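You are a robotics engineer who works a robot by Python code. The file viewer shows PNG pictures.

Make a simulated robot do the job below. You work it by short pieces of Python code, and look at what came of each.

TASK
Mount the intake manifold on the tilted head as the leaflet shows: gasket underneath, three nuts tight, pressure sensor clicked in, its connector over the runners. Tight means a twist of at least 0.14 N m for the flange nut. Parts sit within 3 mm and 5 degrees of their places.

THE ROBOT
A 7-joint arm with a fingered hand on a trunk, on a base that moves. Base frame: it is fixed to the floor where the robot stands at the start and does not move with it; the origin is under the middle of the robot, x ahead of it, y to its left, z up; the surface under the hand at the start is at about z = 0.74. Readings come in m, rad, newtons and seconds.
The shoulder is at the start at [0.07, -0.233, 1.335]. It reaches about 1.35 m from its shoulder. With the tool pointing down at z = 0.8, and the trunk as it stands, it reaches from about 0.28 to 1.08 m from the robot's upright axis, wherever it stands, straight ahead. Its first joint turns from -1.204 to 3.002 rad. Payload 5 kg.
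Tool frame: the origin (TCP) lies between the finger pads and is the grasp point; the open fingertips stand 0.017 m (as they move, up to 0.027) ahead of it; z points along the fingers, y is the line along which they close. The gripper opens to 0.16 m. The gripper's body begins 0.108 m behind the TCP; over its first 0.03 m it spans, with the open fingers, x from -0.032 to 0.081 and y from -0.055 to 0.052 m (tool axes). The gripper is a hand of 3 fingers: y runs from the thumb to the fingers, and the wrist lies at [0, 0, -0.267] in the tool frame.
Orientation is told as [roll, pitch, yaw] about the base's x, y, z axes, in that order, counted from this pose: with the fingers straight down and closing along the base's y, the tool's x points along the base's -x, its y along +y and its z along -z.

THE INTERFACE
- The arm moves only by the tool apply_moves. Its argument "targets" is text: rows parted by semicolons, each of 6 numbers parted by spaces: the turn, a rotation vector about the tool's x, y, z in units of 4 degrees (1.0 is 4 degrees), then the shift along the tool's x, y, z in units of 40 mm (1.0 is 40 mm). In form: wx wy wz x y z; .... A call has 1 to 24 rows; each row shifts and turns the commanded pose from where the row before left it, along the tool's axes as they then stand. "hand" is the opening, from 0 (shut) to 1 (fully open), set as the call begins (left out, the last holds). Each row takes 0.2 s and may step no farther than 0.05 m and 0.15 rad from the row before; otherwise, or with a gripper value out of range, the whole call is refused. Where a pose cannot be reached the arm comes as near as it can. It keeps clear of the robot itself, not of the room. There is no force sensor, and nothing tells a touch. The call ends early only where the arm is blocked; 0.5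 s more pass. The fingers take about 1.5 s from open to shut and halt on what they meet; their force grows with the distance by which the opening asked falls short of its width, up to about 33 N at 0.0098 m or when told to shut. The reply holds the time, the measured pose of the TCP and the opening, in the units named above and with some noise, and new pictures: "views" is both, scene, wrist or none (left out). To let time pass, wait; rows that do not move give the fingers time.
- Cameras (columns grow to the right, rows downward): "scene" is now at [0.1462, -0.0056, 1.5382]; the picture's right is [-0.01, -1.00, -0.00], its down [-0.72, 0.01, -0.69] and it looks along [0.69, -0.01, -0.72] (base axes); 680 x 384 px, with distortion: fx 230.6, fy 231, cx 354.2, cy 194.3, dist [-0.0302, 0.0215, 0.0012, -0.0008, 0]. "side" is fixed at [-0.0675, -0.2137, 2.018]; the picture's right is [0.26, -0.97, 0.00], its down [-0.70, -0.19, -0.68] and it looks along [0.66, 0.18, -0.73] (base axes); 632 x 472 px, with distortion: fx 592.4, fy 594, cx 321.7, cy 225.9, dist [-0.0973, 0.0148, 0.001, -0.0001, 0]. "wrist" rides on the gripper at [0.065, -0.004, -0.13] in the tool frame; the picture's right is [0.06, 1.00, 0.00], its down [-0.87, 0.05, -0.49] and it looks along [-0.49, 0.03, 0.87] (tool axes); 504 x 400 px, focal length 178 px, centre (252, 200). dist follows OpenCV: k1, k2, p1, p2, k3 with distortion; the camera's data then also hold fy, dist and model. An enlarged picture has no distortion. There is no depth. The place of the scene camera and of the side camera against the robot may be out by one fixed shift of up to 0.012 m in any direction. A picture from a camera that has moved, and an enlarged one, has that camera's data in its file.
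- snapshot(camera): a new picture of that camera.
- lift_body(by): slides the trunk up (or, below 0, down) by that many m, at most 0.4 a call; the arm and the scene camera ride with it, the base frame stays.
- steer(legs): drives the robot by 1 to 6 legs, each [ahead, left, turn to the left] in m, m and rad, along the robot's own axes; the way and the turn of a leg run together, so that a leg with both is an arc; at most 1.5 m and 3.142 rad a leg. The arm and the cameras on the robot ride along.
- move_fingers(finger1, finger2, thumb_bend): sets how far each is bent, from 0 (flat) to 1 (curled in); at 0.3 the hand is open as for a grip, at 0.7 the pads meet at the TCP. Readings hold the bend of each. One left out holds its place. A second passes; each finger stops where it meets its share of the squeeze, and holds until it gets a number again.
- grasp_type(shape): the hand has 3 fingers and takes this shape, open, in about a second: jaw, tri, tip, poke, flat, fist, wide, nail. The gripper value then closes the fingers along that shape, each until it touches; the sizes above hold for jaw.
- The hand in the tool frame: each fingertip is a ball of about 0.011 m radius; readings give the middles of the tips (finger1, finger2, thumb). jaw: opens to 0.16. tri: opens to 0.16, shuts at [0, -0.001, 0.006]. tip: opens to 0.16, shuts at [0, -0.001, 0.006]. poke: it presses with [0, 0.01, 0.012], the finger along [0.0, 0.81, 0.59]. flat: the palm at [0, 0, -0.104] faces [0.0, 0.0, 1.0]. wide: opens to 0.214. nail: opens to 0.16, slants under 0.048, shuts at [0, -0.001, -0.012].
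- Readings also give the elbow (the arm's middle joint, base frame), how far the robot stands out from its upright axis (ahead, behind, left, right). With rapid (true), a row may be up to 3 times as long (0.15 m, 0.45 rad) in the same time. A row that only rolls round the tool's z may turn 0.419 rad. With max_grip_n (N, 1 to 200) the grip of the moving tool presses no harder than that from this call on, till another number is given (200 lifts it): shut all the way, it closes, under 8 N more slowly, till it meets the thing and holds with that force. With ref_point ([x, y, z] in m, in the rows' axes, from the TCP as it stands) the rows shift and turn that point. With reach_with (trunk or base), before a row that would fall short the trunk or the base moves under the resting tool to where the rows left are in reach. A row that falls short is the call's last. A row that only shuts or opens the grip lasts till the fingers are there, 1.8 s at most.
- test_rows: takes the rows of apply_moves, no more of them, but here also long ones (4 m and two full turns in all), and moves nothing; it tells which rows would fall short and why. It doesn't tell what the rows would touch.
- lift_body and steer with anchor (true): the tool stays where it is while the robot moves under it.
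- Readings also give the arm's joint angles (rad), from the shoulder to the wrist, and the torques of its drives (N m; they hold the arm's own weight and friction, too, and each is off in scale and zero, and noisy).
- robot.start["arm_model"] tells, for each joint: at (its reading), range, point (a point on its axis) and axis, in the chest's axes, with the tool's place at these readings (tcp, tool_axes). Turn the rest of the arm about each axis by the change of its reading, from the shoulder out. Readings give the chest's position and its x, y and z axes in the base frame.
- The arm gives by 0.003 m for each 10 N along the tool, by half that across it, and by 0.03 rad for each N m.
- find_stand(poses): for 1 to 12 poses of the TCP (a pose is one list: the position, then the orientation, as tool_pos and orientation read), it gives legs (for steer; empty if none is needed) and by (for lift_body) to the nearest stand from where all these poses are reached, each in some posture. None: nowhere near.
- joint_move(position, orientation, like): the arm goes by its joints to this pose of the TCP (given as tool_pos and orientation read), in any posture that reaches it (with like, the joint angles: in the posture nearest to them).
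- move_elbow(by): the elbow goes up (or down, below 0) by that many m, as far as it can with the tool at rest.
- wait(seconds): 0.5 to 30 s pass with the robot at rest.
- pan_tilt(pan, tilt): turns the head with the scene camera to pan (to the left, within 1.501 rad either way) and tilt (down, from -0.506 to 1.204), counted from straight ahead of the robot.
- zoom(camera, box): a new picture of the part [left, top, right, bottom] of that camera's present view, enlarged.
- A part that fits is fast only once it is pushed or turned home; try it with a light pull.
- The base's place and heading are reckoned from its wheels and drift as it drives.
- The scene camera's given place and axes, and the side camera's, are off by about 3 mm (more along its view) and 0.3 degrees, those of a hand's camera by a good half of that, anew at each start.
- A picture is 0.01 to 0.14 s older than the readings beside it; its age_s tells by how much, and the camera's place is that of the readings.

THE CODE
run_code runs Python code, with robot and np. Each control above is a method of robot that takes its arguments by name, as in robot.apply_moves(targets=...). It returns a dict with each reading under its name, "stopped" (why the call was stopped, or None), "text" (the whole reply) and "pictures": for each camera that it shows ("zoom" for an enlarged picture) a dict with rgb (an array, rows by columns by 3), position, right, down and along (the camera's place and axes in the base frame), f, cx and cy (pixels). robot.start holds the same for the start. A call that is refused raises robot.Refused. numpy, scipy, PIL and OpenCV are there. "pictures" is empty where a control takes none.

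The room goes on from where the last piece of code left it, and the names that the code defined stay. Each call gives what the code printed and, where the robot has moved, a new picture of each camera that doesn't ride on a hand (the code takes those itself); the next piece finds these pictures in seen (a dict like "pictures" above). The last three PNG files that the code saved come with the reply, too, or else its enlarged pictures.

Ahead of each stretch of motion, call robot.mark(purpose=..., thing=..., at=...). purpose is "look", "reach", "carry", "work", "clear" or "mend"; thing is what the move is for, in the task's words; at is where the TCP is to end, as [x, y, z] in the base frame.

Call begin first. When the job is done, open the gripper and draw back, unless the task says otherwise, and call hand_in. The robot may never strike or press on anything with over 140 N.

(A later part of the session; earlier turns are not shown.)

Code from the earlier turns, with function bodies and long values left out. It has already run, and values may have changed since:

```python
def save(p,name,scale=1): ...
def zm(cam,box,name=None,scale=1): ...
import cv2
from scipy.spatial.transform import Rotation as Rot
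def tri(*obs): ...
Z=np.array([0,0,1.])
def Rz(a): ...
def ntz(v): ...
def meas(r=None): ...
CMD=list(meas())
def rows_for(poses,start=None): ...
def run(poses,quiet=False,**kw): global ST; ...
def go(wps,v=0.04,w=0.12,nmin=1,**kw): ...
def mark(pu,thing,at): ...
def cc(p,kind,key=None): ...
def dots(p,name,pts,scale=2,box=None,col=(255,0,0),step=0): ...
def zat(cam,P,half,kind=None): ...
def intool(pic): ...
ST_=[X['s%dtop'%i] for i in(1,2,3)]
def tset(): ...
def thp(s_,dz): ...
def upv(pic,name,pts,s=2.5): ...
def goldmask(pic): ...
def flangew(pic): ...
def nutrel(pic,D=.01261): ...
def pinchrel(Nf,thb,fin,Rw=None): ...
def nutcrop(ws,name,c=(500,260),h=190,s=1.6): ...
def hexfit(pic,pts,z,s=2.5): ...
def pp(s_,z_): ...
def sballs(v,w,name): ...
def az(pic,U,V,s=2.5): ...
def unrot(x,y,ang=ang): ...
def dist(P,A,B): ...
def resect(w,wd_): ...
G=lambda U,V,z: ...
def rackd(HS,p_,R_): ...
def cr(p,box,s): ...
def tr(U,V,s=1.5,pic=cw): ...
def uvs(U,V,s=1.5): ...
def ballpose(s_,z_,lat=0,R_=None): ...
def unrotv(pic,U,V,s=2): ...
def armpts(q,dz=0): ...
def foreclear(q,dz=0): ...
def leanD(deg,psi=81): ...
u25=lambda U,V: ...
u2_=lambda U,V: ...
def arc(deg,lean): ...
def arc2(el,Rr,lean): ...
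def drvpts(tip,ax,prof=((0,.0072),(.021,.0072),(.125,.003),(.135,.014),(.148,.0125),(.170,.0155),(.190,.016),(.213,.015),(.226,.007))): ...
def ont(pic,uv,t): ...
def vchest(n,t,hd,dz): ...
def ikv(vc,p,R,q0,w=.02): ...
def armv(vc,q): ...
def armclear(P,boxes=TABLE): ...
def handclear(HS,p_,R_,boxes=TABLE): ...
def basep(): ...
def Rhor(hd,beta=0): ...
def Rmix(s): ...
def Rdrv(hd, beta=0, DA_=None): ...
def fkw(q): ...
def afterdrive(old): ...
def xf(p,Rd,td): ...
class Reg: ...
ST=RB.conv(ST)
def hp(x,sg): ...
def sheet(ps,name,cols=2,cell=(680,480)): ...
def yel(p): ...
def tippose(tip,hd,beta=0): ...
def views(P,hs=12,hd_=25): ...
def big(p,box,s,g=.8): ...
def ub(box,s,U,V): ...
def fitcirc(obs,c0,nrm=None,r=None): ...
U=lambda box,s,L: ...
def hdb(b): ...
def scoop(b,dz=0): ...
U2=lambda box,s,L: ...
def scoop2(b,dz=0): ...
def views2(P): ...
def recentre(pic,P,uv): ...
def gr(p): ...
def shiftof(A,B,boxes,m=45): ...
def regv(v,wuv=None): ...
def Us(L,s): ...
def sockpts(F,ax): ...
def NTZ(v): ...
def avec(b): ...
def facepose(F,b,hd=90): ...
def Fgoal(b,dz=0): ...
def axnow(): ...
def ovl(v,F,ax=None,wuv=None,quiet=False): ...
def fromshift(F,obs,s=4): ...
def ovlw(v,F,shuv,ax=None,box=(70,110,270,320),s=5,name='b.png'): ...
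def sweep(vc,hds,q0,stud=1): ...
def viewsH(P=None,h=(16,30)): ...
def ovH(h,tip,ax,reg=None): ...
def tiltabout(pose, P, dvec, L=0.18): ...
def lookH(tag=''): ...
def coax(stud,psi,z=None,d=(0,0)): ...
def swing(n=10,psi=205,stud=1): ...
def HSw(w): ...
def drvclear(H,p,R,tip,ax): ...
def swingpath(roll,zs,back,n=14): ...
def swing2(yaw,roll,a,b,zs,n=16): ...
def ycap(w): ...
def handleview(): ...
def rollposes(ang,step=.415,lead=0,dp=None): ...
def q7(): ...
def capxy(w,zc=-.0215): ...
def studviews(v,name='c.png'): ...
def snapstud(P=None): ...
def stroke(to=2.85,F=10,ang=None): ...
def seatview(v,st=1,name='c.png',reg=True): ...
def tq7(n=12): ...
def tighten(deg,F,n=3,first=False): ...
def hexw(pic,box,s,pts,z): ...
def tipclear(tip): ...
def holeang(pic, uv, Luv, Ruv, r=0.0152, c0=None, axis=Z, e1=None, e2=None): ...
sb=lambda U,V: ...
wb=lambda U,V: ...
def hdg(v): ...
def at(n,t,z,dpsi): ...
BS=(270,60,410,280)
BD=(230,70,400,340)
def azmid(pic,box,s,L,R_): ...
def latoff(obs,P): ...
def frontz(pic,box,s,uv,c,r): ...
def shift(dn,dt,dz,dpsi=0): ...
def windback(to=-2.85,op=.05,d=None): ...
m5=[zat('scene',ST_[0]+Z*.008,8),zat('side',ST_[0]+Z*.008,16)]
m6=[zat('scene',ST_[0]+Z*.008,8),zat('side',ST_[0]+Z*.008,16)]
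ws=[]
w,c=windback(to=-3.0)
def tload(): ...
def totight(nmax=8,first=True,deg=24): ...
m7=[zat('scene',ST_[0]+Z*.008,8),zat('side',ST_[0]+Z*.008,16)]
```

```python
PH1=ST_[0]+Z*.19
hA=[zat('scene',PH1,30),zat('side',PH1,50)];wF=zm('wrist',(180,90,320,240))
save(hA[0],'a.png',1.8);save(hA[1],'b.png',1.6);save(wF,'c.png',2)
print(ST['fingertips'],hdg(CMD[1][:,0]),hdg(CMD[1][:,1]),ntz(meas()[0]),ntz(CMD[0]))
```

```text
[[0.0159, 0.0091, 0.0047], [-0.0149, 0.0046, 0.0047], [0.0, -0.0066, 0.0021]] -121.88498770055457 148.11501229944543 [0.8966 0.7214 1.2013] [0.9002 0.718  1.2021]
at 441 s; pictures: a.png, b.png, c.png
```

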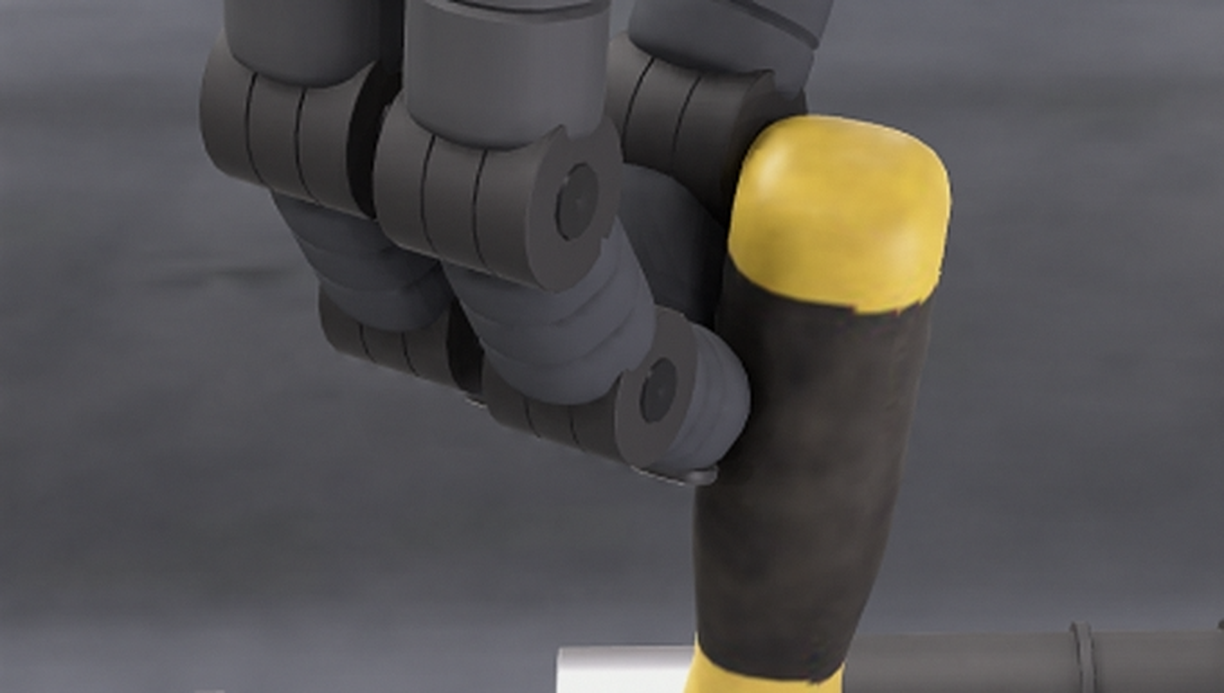

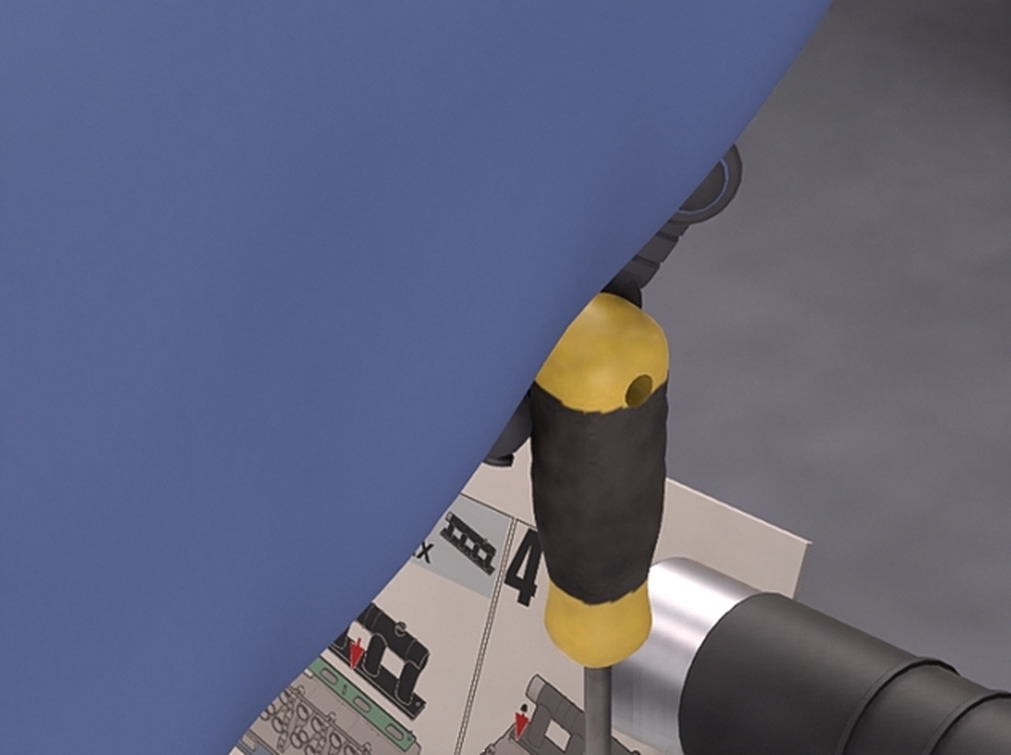

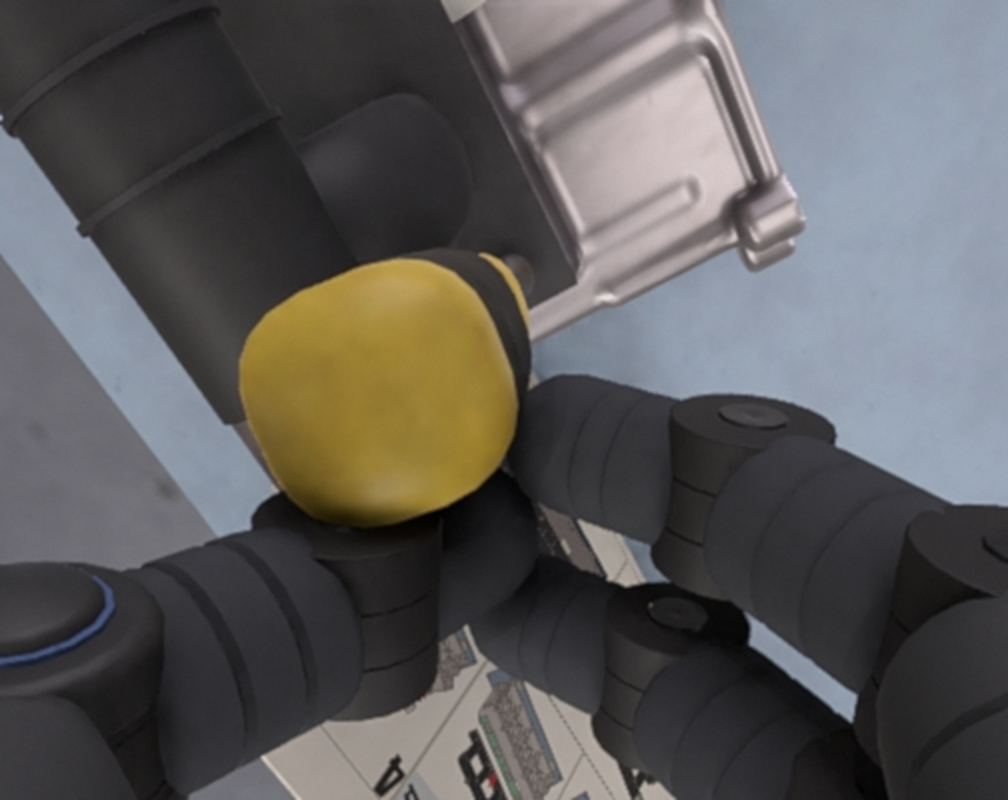

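```python
def capdir(pic):
    b=ycap(pic)[0];m=b[2].astype('uint8');cs,_=cv2.findContours(m,cv2.RETR_EXTERNAL,cv2.CHAIN_APPROX_NONE);h=cv2.convexHull(np.vstack(cs));M=cv2.moments(h);return M['m10']/M['m00'],M['m01']/M['m00']
def capworld(sc,wr):
    X,res=tri((sc,*capdir(sc)),(cc(wr,'wrist'),*capdir(wr)));return X,res
X,res=capworld(hA[0],wF);print((ntz(X-ST_[0])*1e3).round(1),res*1e3)
mark('mend','nut driver, rolled out of the fingers on the left nut',CMD[0]+CMD[1]@np.array([-.008,.004,0]))
p0=CMD[0].copy();dv=CMD[1]@np.array([-.008,.004,0])
r=run([(p0+dv*s,CMD[1].copy()) for s in (.15,.35,.6,.85,1)])
hB=[zat('scene',PH1+Z*.01,30),zat('side',PH1,50)];wG=zm('wrist',(180,90,320,240))
X,res=capworld(hB[0],wG);print((ntz(X-ST_[0])*1e3).round(1),res*1e3,capxy(wG))
save(hB[0],'a.png',1.5);save(wG,'c.png',2)
```

```text
[ -1.3 -32.2 210.9] [0.5533 0.5533]
t 442.7 stopped None ntz [0.8985 0.7297 1.1978] err mm [-2.55  2.83 -4.27] rot mrad [-1.9 -1.2  9.4] w 0.0
  q [2.197, 0.251, -2.004, 1.724, -1.222, 0.552, 0.407] tq [45.72, 3.18, 20.32, -4.02, 0.13, -0.63, 0.35] 
  tips [[0.0145, 0.0073, 0.0048], [-0.0149, 0.0046, 0.0047], [-0.0004, -0.007, 0.0028]] bend [0.71, 0.72, 0.71]
[  0.7 -25.3 210.8] [0.2742 0.2742] (array([ 29.73, -17.59]), 14722)
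at 443 s; pictures: scene, side, a.png, c.png
```

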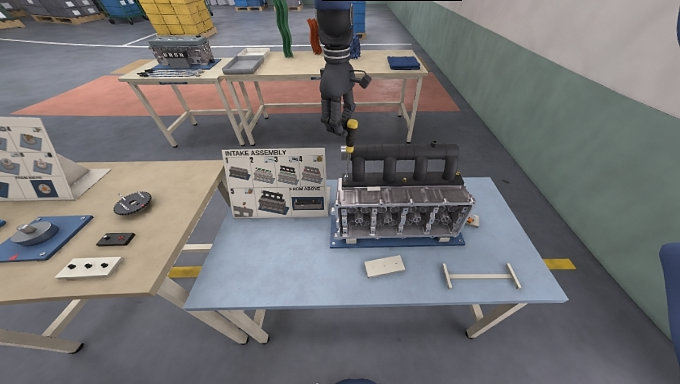

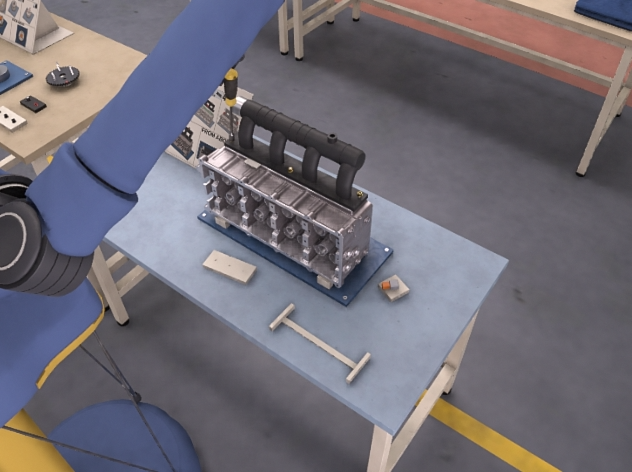

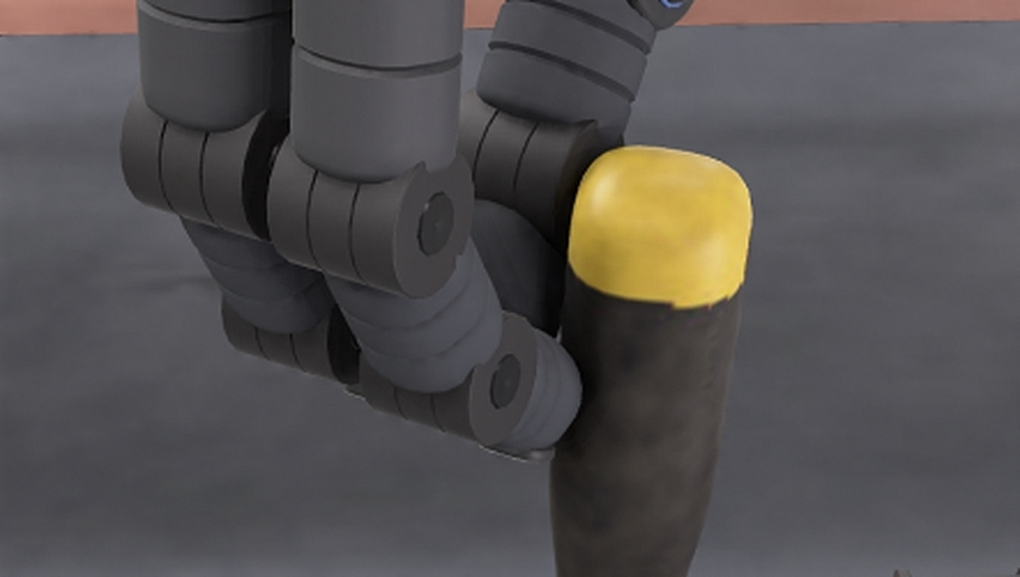

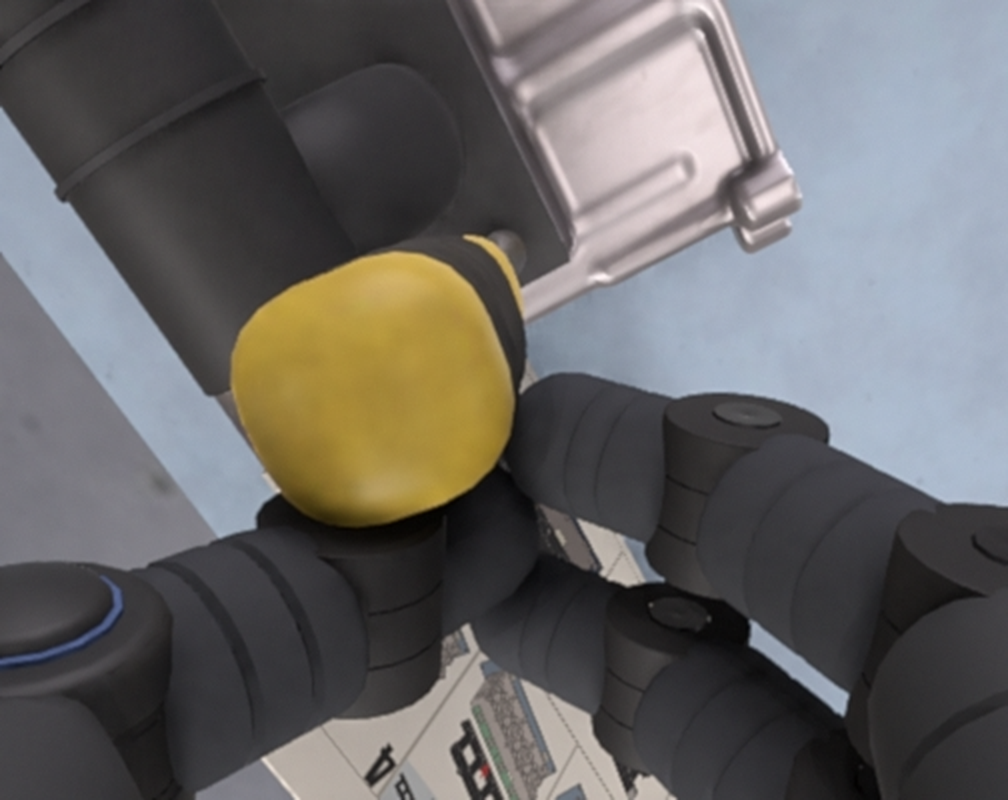

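```python
p0=CMD[0].copy();dv=NTZ(np.array([0,.029,0]))
r=run([(p0+dv*s,CMD[1].copy()) for s in (.08,.2,.34,.48,.62,.74,.85,.94,1)])
hB=[zat('scene',PH1+Z*.01,30),zat('side',PH1,50)];wG=zm('wrist',(180,90,320,240))
X,res=capworld(hB[0],wG);print((ntz(X-ST_[0])*1e3).round(1),res*1e3,capxy(wG))
save(hB[0],'a.png',1.5);save(wG,'c.png',2)
m8=[zat('scene',ST_[0]+Z*.008,8),zat('side',ST_[0]+Z*.008,16)]
sheet([big(m8[0],BS,5),big(m8[1],BD,4)],'b.png',2,(700,1100))
```

```text
t 444.8 stopped None ntz [0.8961 0.7594 1.2003] err mm [-4.88  3.52 -1.77] rot mrad [-1.9 -1.2  9.4] w 0.0
  q [2.196, 0.202, -1.997, 1.696, -1.215, 0.564, 0.431] tq [46.08, 6.14, 20.29, -3.94, 0.12, -0.65, 0.32] 
  tips [[0.0145, 0.0069, 0.0037], [-0.0149, 0.0046, 0.0047], [0.0, -0.0048, 0.003]] bend [0.72, 0.72, 0.71]
[ -0.6 -20.1 210.7] [0.3738 0.3738] (array([ 50.43, -29.73]), 19416)
at 445 s; pictures: scene, side, a.png, c.png, b.png
```

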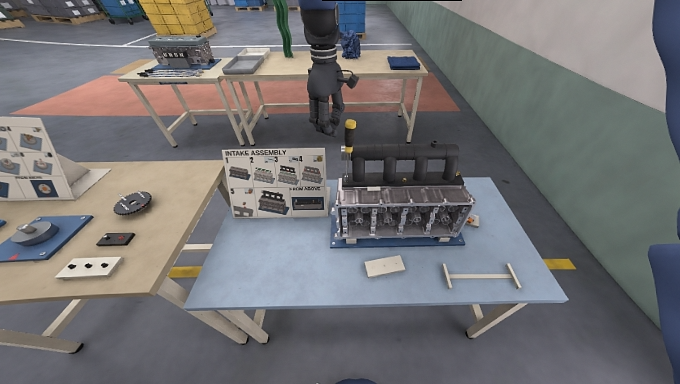

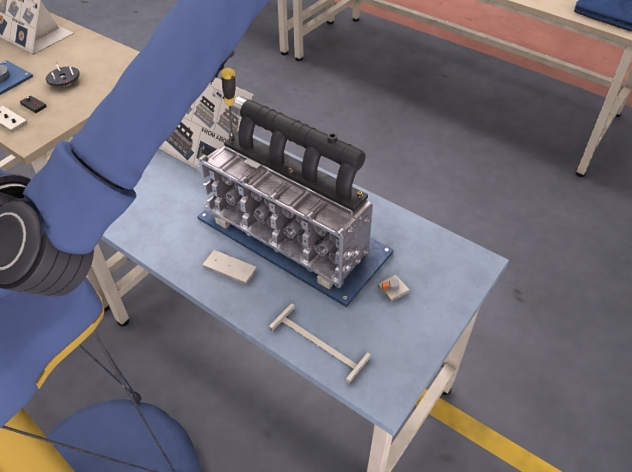

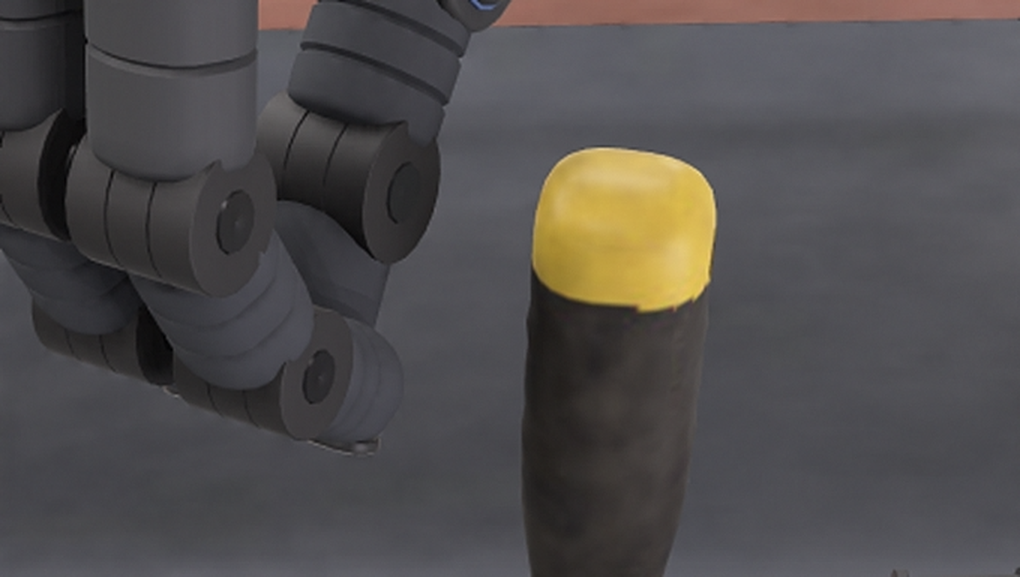

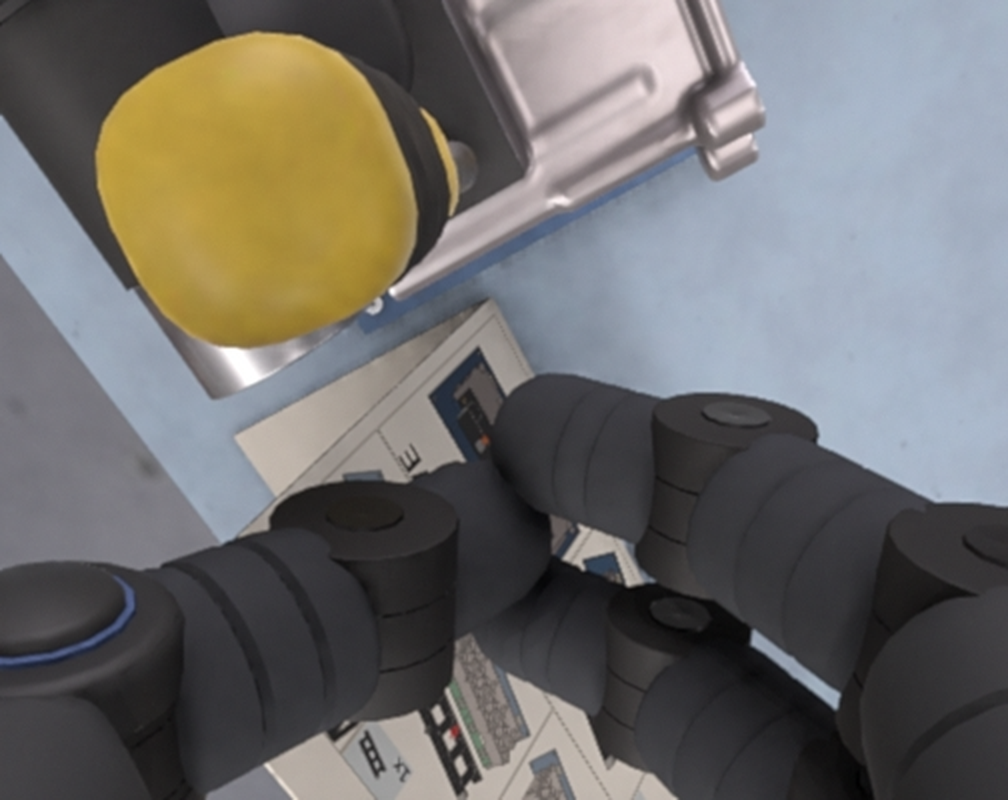

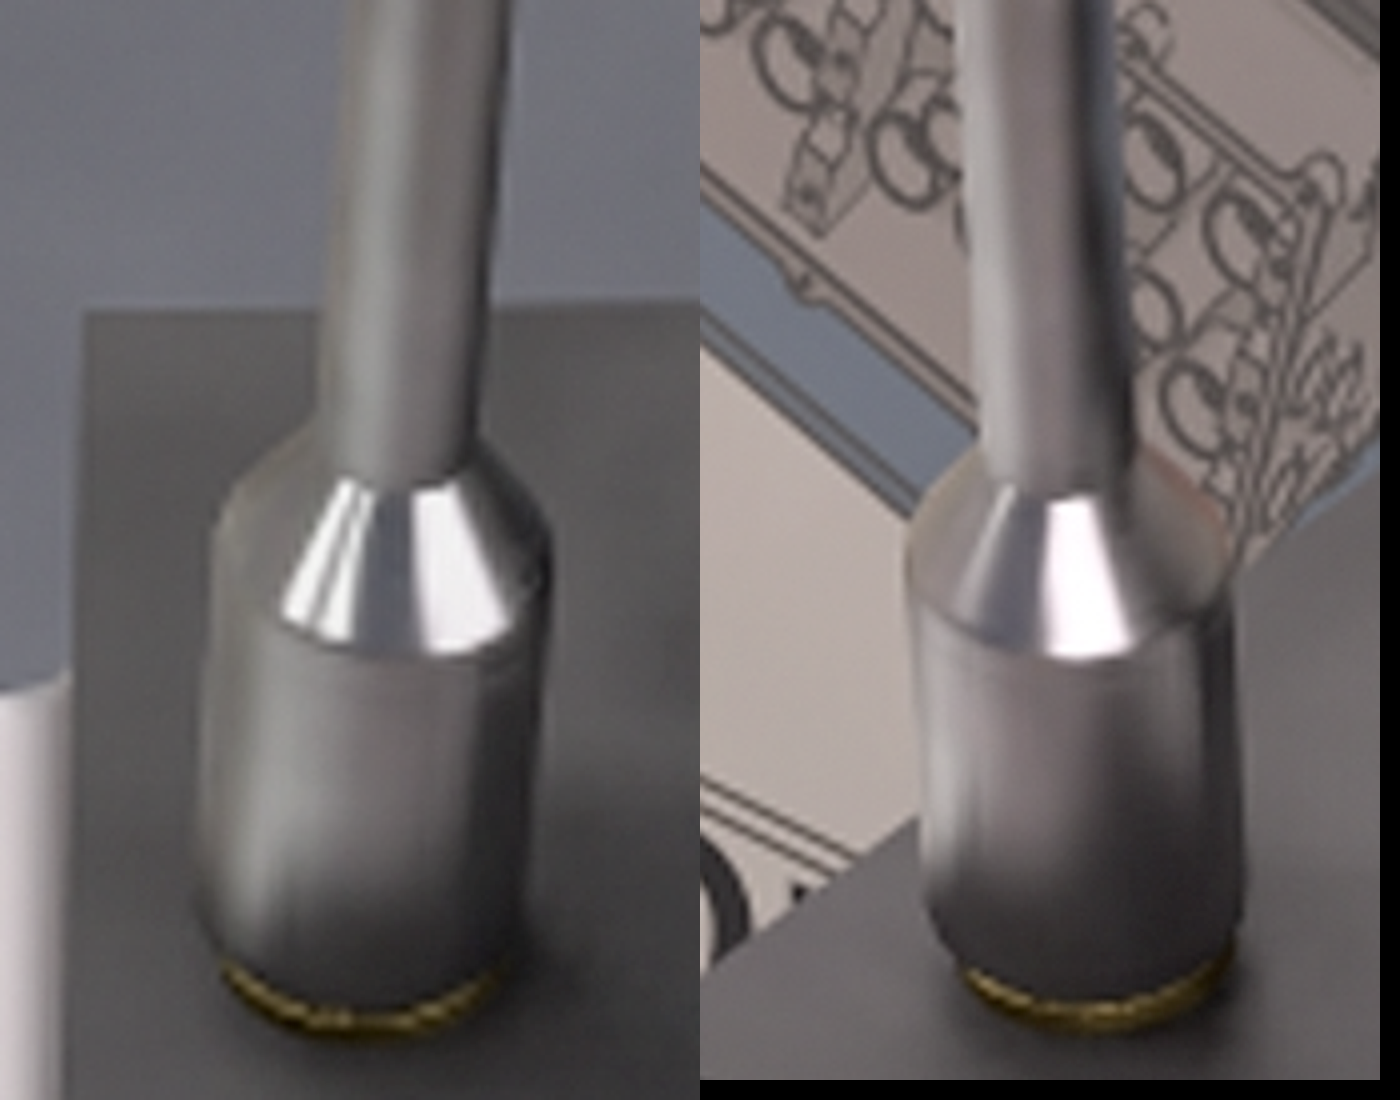

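```python
def sim(h0,mode,F=14,wq=17,mu=1.,a=16.3,b=15.,ex=2.8,rot=25,kx=8.):
    ph=np.linspace(0,2*np.pi,720,endpoint=False);rr=(np.abs(np.cos(ph)/b)**ex+np.abs(np.sin(ph)/a)**ex)**(-1/ex);B=np.c_[rr*np.cos(ph),rr*np.sin(ph)]
    c=np.array([0,1.5]);X0=np.array([15,-15,0.]);tp=np.array([[15,25.],[-15,25],[0,-27]]);sg=np.array([1,1,-1.]);sh=np.array([.5,.5,1]);ft=np.zeros(3);kc=12.;kt=12.
    N=4000;out=[];h=np.radians(h0)
    for i in range(N+1500):
        dh=-np.radians(rot)/N if i>=1500 else 0;h+=dh
        Pw=B@np.array([[np.cos(h),np.sin(h)],[-np.sin(h),np.cos(h)]])+c;Fh=np.zeros(2);tau=0;dt_=np.zeros((3,2));inf=[]
        for j in range(3):
            d=Pw-tp[j];L=np.hypot(*d.T);k=L.argmin();pen=11-L[k];f=np.zeros(2)
            if pen>0:
                n=d[k]/L[k];t=np.array([-n[1],n[0]]);fn=kc*pen;ft[j]=np.clip(ft[j],-mu*fn,mu*fn);f=fn*n+ft[j]*t;r_=Pw[k]-c;tau+=r_[0]*f[1]-r_[1]*f[0];Fh+=f;inf.append((j,t,r_))
            else: ft[j]=0
            drive=F*sh[j] if mode=='F' else np.clip((abs(tp[j,1])-(wq/2+11))*6.7*sh[j],-30,33*sh[j])
            dt_[j]=[(-f[0]-kx*(tp[j,0]-X0[j]))*.015,(-f[1]-sg[j]*drive)*.015]
        dc=Fh*.012;c=c+dc;tp+=dt_
        for j,t,r_ in inf: ft[j]+=kt*((dt_[j]-dc-dh*np.array([-r_[1],r_[0]]))@t)
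        if i>=1500 and (i-1500)%800==799: out.append((round(tau/1e3,2),round(c[0],1)))
    return out
for mode in 'FP':
    for h0 in range(0,180,20): print(mode,h0,[(float(x),float(y)) for x,y in sim(h0,mode)])
```

```text
F 0 [(0.23, -0.2), (0.41, 0.0), (0.57, 0.2), (0.52, -1.1), (0.4, -2.7)]
F 20 [(0.23, -0.2), (0.37, -0.4), (0.36, -1.7), (0.4, -2.7), (0.41, -3.8)]
F 40 [(0.22, 0.0), (0.41, 0.1), (0.37, -1.0), (0.3, -2.4), (0.26, -3.7)]
F 60 [(0.19, 0.2), (0.35, 0.5), (0.51, 0.7), (0.53, 0.1), (0.36, -1.6)]
F 80 [(0.2, 0.0), (0.34, 0.2), (0.48, 0.5), (0.61, 0.8), (0.73, 1.0)]
F 100 [(0.2, -0.3), (0.36, -0.2), (0.43, -0.7), (0.48, -1.5), (0.48, -2.4)]
F 120 [(0.21, -0.3), (0.29, -0.9), (0.26, -2.1), (0.27, -3.2), (0.31, -4.2)]
F 140 [(0.2, 0.0), (0.39, 0.2), (0.31, -1.2), (0.24, -2.6), (0.2, -3.8)]
F 160 [(0.19, 0.1), (0.36, 0.4), (0.53, 0.6), (0.38, -1.0), (0.27, -2.5)]
P 0 [(0.3, -0.3), (0.49, -0.1), (0.66, 0.2), (0.8, 0.6), (0.95, 0.9)]
P 20 [(0.27, -0.4), (0.5, -0.4), (0.69, -0.2), (0.77, -0.6), (0.81, -1.8)]
P 40 [(0.29, -0.2), (0.5, -0.1), (0.71, 0.0), (0.77, -0.5), (0.57, -2.5)]
P 60 [(0.29, 0.1), (0.45, 0.4), (0.62, 0.6), (0.81, 0.9), (0.98, 0.9)]
P 80 [(0.32, -0.2), (0.49, -0.0), (0.62, 0.3), (0.71, 1.0), (0.78, 1.9)]
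P 100 [(0.22, -0.4), (0.45, -0.5), (0.64, -0.3), (0.81, -0.0), (0.66, 1.9)]
P 120 [(0.2, -0.4), (0.41, -0.4), (0.56, -0.7), (0.55, -2.2), (0.57, -3.4)]
P 140 [(0.17, 0.0), (0.37, 0.1), (0.58, 0.2), (0.57, -0.9), (0.47, -2.6)]
P 160 [(0.22, 0.1), (0.38, 0.4), (0.56, 0.6), (0.72, 0.8), (0.73, 0.1)]
at 445 s; pictures: none, as the robot has not moved
```

```python
tip1=ST_[0]-Z*.0076;lean=NTZ(np.array([1.,-19.8,218.]));lean/=np.linalg.norm(lean)
Rt=Rot.from_rotvec(np.cross(Z,lean)).as_matrix()
pend=tip1+lean*.198+NTZ(np.array([1.1,-3.4,2.8])*1e-3)
dps=(260-hdg(CMD[1][:,1]))%360;print(dps)
p0,R0_=CMD[0].copy(),CMD[1].copy()
def lerp(s,f): return (p0*(1-s)+pend*s,Rot.from_rotvec(np.cross(Z,lean)*s).as_matrix()@Rz(np.radians(dps)*f)@R0_)
PP=[tuple(CMD)]+[lerp(s,f) for s,f in ((.12,.03),(.35,.09),(.6,.15),(.82,.21),(.96,.27),(1,.33))]
PP+=[(pend,PP[-1][1]@Rot.from_rotvec([0,0,-np.radians(dps)*.67*k/4]).as_matrix()) for k in (1,2,3,4)]
H=HSw(.10);cm=NTZ(np.array([-1.1,3.4,-2.8])*1e-3)
print([drvclear(H,p+cm,R,tip1,lean) for p,R in PP]);print(np.abs(np.array(rows_for(PP))).max(0).round(2))
```

```text
111.88498770055457
[np.float64(27.9), np.float64(28.5), np.float64(29.7), np.float64(30.9), np.float64(32.0), np.float64(32.7), np.float64(32.7), np.float64(32.7), np.float64(32.7), np.float64(32.7), np.float64(32.7)]
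[0.14 0.3  4.69 0.32 0.15 0.02]
at 445 s; pictures: none, as the robot has not moved
```

```python
mark('mend','nut driver handle, take it again',pend)
r=run(PP,hand=.10/.16)
w,_=handleview();print(capxy(w));dots(intool(w),'a.png',drvpts(np.r_[0,0,.198],np.array([0,0,-1.]),((0,.0072),(.021,.0072),(.135,.014),(.190,.016),(.222,.0155))),2)
hC=zat('scene',PH1+Z*.01,40);save(hC,'b.png',1.5)
```

```text
t 448.3 stopped None ntz [0.8974 0.7027 1.1945] err mm [-3.64  2.54 -3.01] rot mrad [-2.1 -4.9 15.7] w 0.0988
  q [2.346, 0.269, -2.244, 1.806, -0.878, 0.628, -1.457] tq [43.64, 3.04, 18.95, -5.22, 0.37, -0.39, 0.4] 
  tips [[0.0149, 0.0612, 0.0074], [-0.0156, 0.0598, 0.0073], [0.0005, -0.0624, 0.0046]] bend [0.45, 0.45, 0.46]
(array([-0.07, -1.17]), 21841)
at 448 s; pictures: scene, side, a.png, b.png
```

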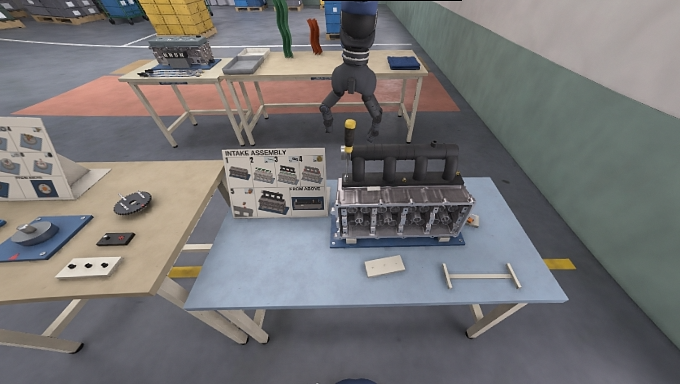

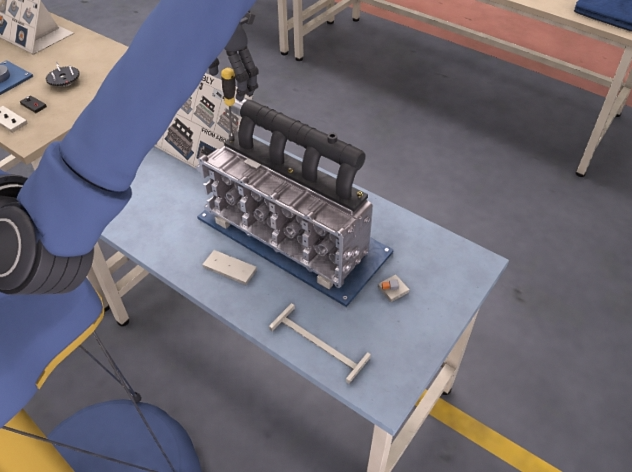

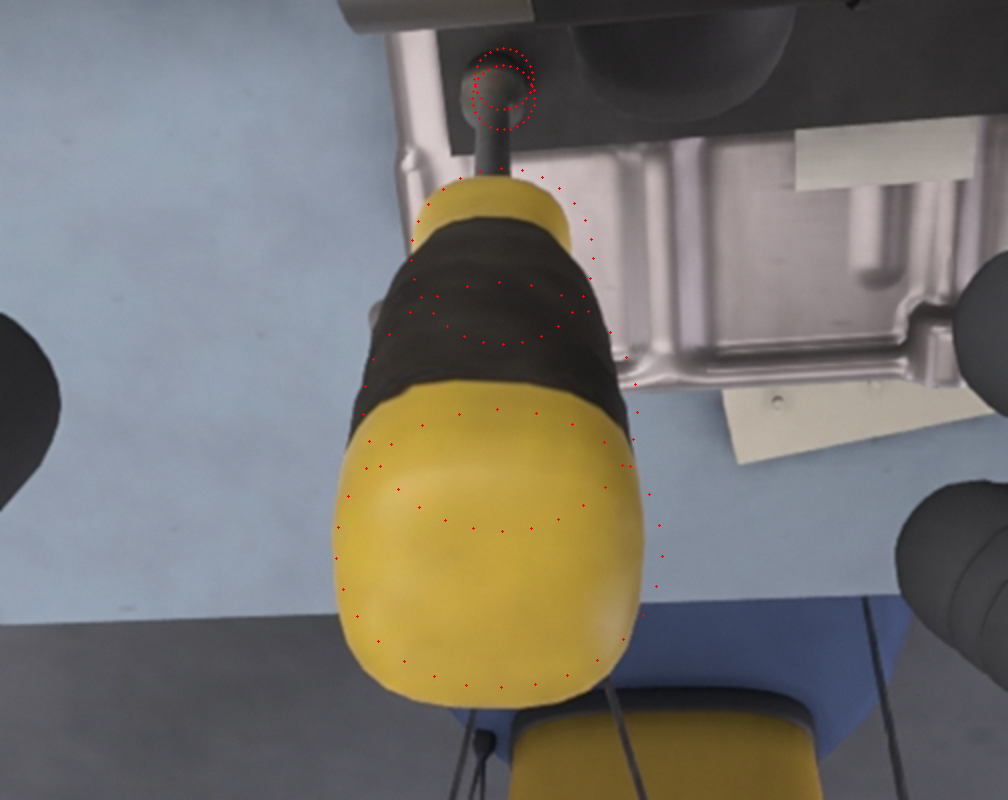

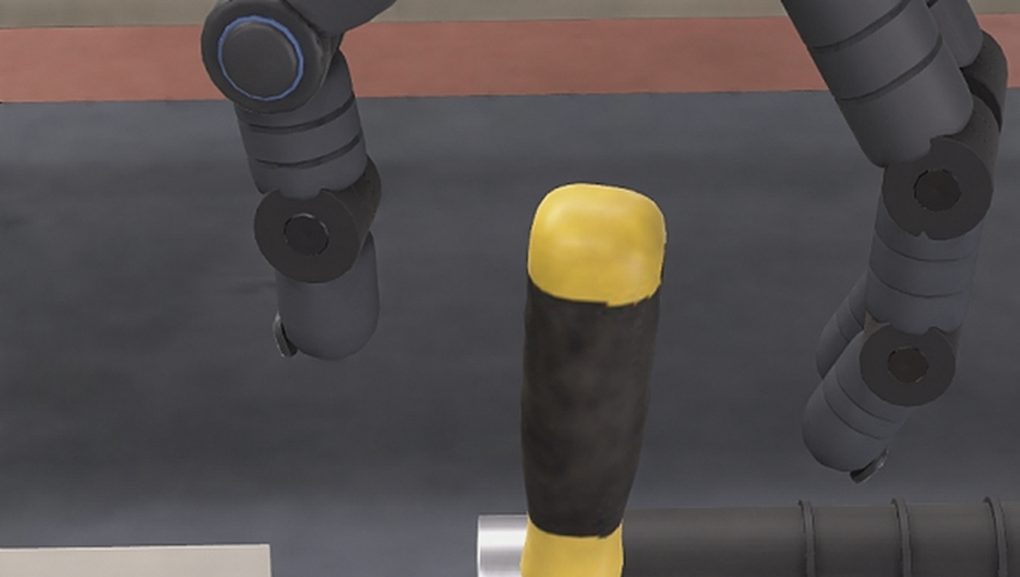

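```python
p1=CMD[0]+CMD[1]@np.array([-.0005,-.003,0])
r=run([(p1,CMD[1].copy())]*4,hand=.0165/.16,max_grip_n=200)
w0,_=handleview();print(capxy(w0))
if abs(capxy(w0)[0][0])<3.5 and .0175<ST['width']<.024:
    Rup=Rt.T@CMD[1];pup=tip1+Z*.198+NTZ(np.array([1.1,-3.4,2.8])*1e-3)+Rup@np.array([0,-.002,0])
    r=go([(pup,Rup)],v=.006,w=.03)
w1,_=handleview();print(capxy(w1));sheet([w0,w1],'a.png',2,(504,400))
m9=[zat('scene',ST_[0]+Z*.008,8),zat('side',ST_[0]+Z*.008,16)]
sheet([big(m9[0],BS,5),big(m9[1],BD,4)],'b.png',2,(700,1100))
```

```text
t 449.6 stopped None ntz [0.8974 0.7051 1.1947] err mm [-3.7   1.92 -3.08] rot mrad [-2.2 -4.9  8.7] w 0.0257
  q [2.344, 0.265, -2.241, 1.806, -0.878, 0.627, -1.449] tq [43.69, 1.99, 18.12, -5.78, 0.48, -0.56, 0.42] 
  tips [[0.0149, 0.0241, 0.0067], [-0.015, 0.0247, 0.0077], [-0.0001, -0.026, 0.0053]] bend [0.63, 0.63, 0.64]
(array([0.2 , 0.89]), 22150)
(array([0.2 , 0.88]), 22140)
at 450 s; pictures: scene, side, a.png, b.png
```

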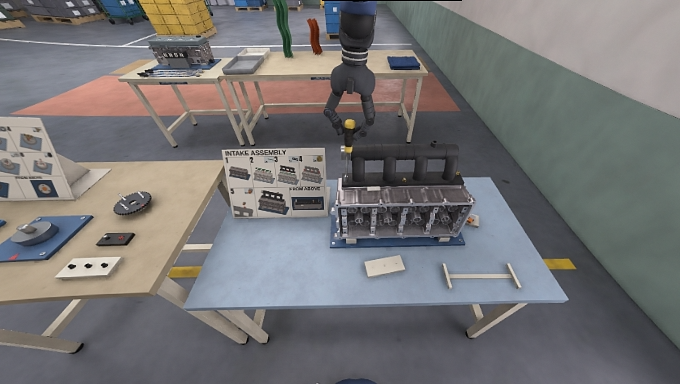

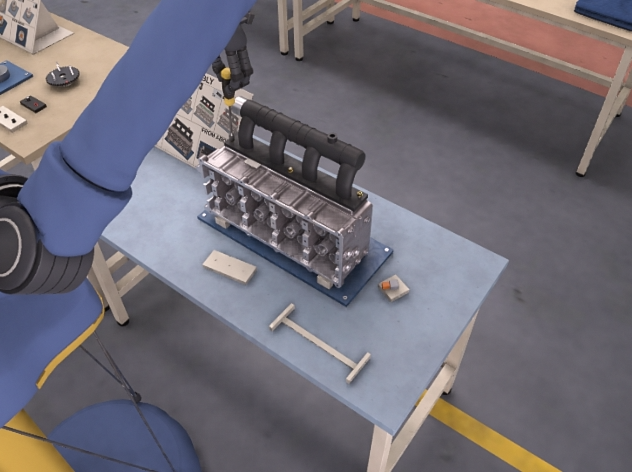

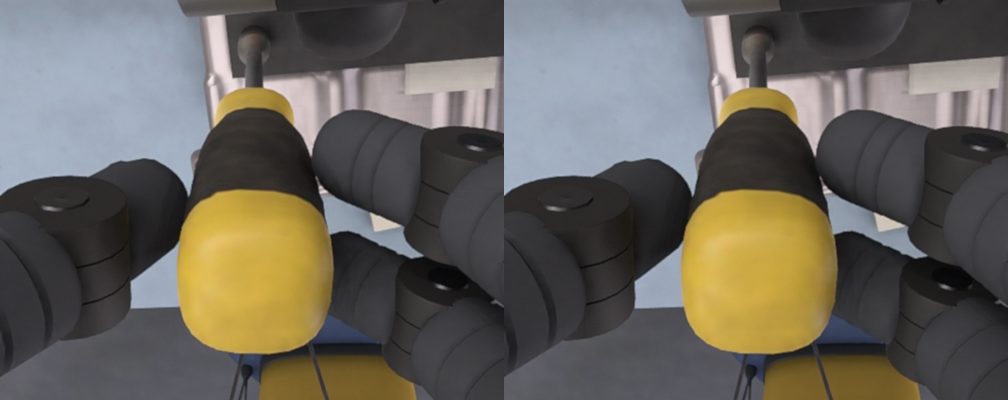

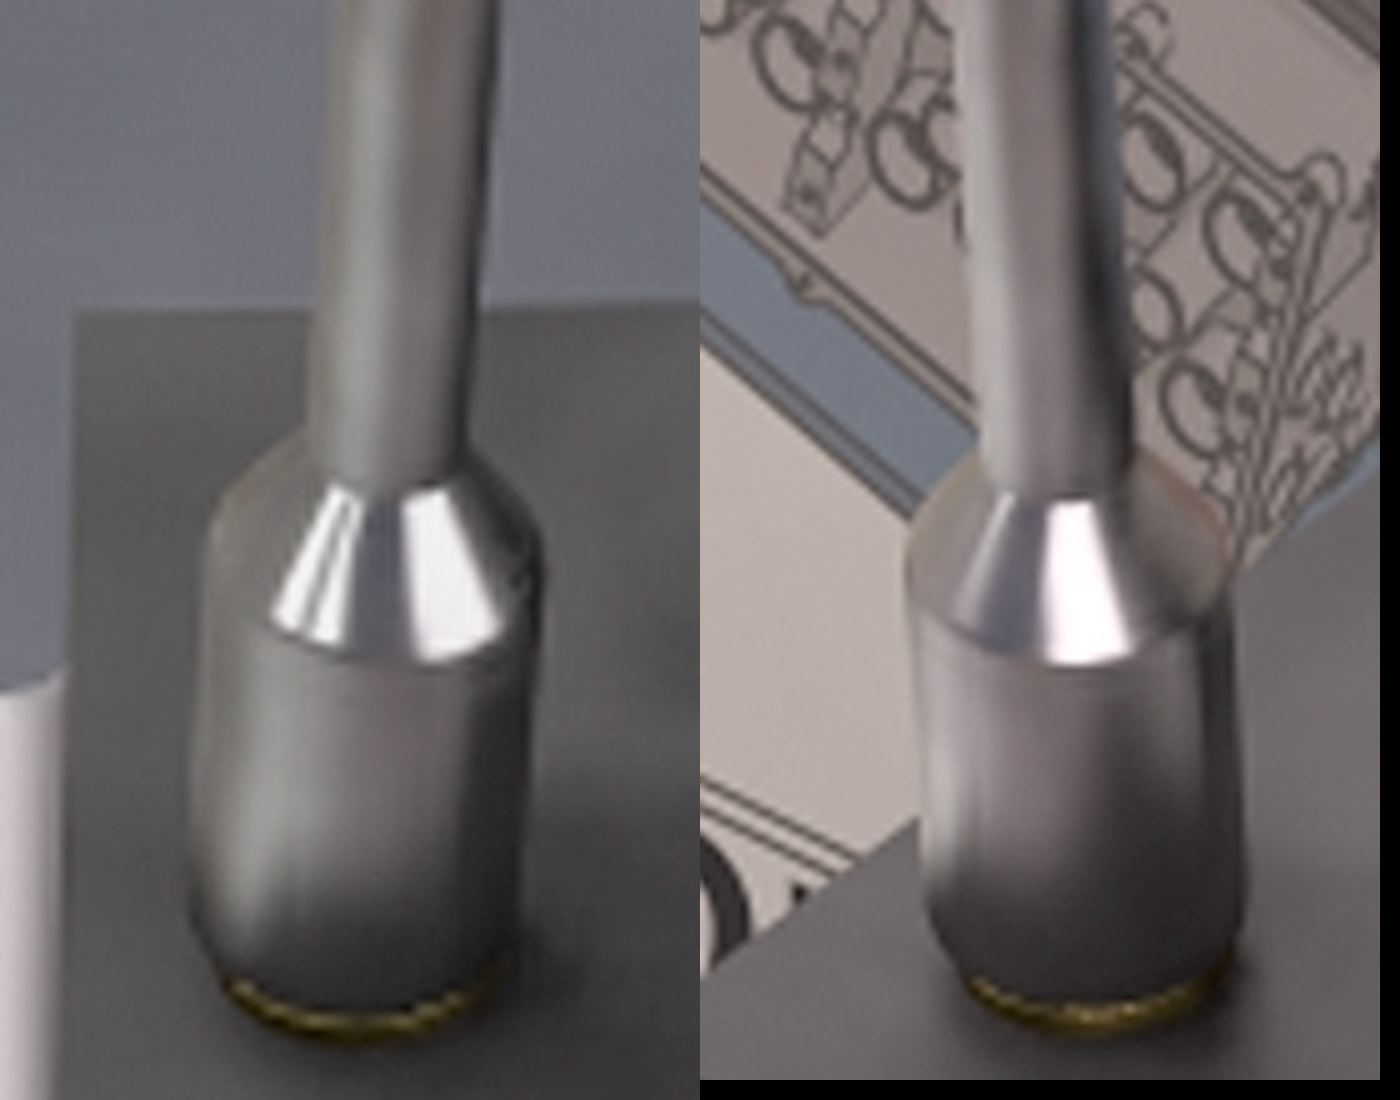

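```python
r=run([tuple(CMD)],hand=.0165/.16)
w0,_=handleview();print(capxy(w0))
if abs(capxy(w0)[0][0])<3.5 and .0170<ST['width']<.024:
    Rup=Rt.T@CMD[1];pup=tip1+Z*.198+NTZ(np.array([1.1,-3.4,2.8])*1e-3)+Rup@np.array([0,-.002,0])
    r=go([(pup,Rup)],v=.006,w=.03)
w1,_=handleview();print(capxy(w1));sheet([w0,w1],'a.png',2,(504,400))
m9=[zat('scene',ST_[0]+Z*.008,8),zat('side',ST_[0]+Z*.008,16)]
sheet([big(m9[0],BS,5),big(m9[1],BD,4)],'b.png',2,(700,1100))
```

```text
t 450.3 stopped None ntz [0.8974 0.705  1.1942] err mm [-3.67  1.82 -3.58] rot mrad [-2.2 -4.9  8.7] w 0.0221
  q [2.342, 0.265, -2.241, 1.806, -0.878, 0.627, -1.449] tq [45.33, 2.04, 18.7, -6.38, 0.55, -0.49, 0.3] 
  tips [[0.0145, 0.0205, 0.006], [-0.0147, 0.0208, 0.0064], [-0.0007, -0.0224, 0.0039]] bend [0.65, 0.65, 0.64]
(array([-0.33,  0.95]), 22316)
t 452.4 stopped None ntz [0.8973 0.722  1.1956] err mm [-3.27  2.02 -2.72] rot mrad [-1.2 -0.8  8.6] w 0.0227
  q [2.354, 0.176, -2.246, 1.766, -0.93, 0.654, -1.445] tq [44.57, 5.83, 17.54, -7.02, 0.17, -0.76, 0.41] 
  tips [[0.0145, 0.0205, 0.006], [-0.0147, 0.0208, 0.0064], [-0.0007, -0.0224, 0.0039]] bend [0.65, 0.65, 0.64]
(array([-0.29,  1.05]), 22370)
at 452 s; pictures: scene, side, a.png, b.png
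```

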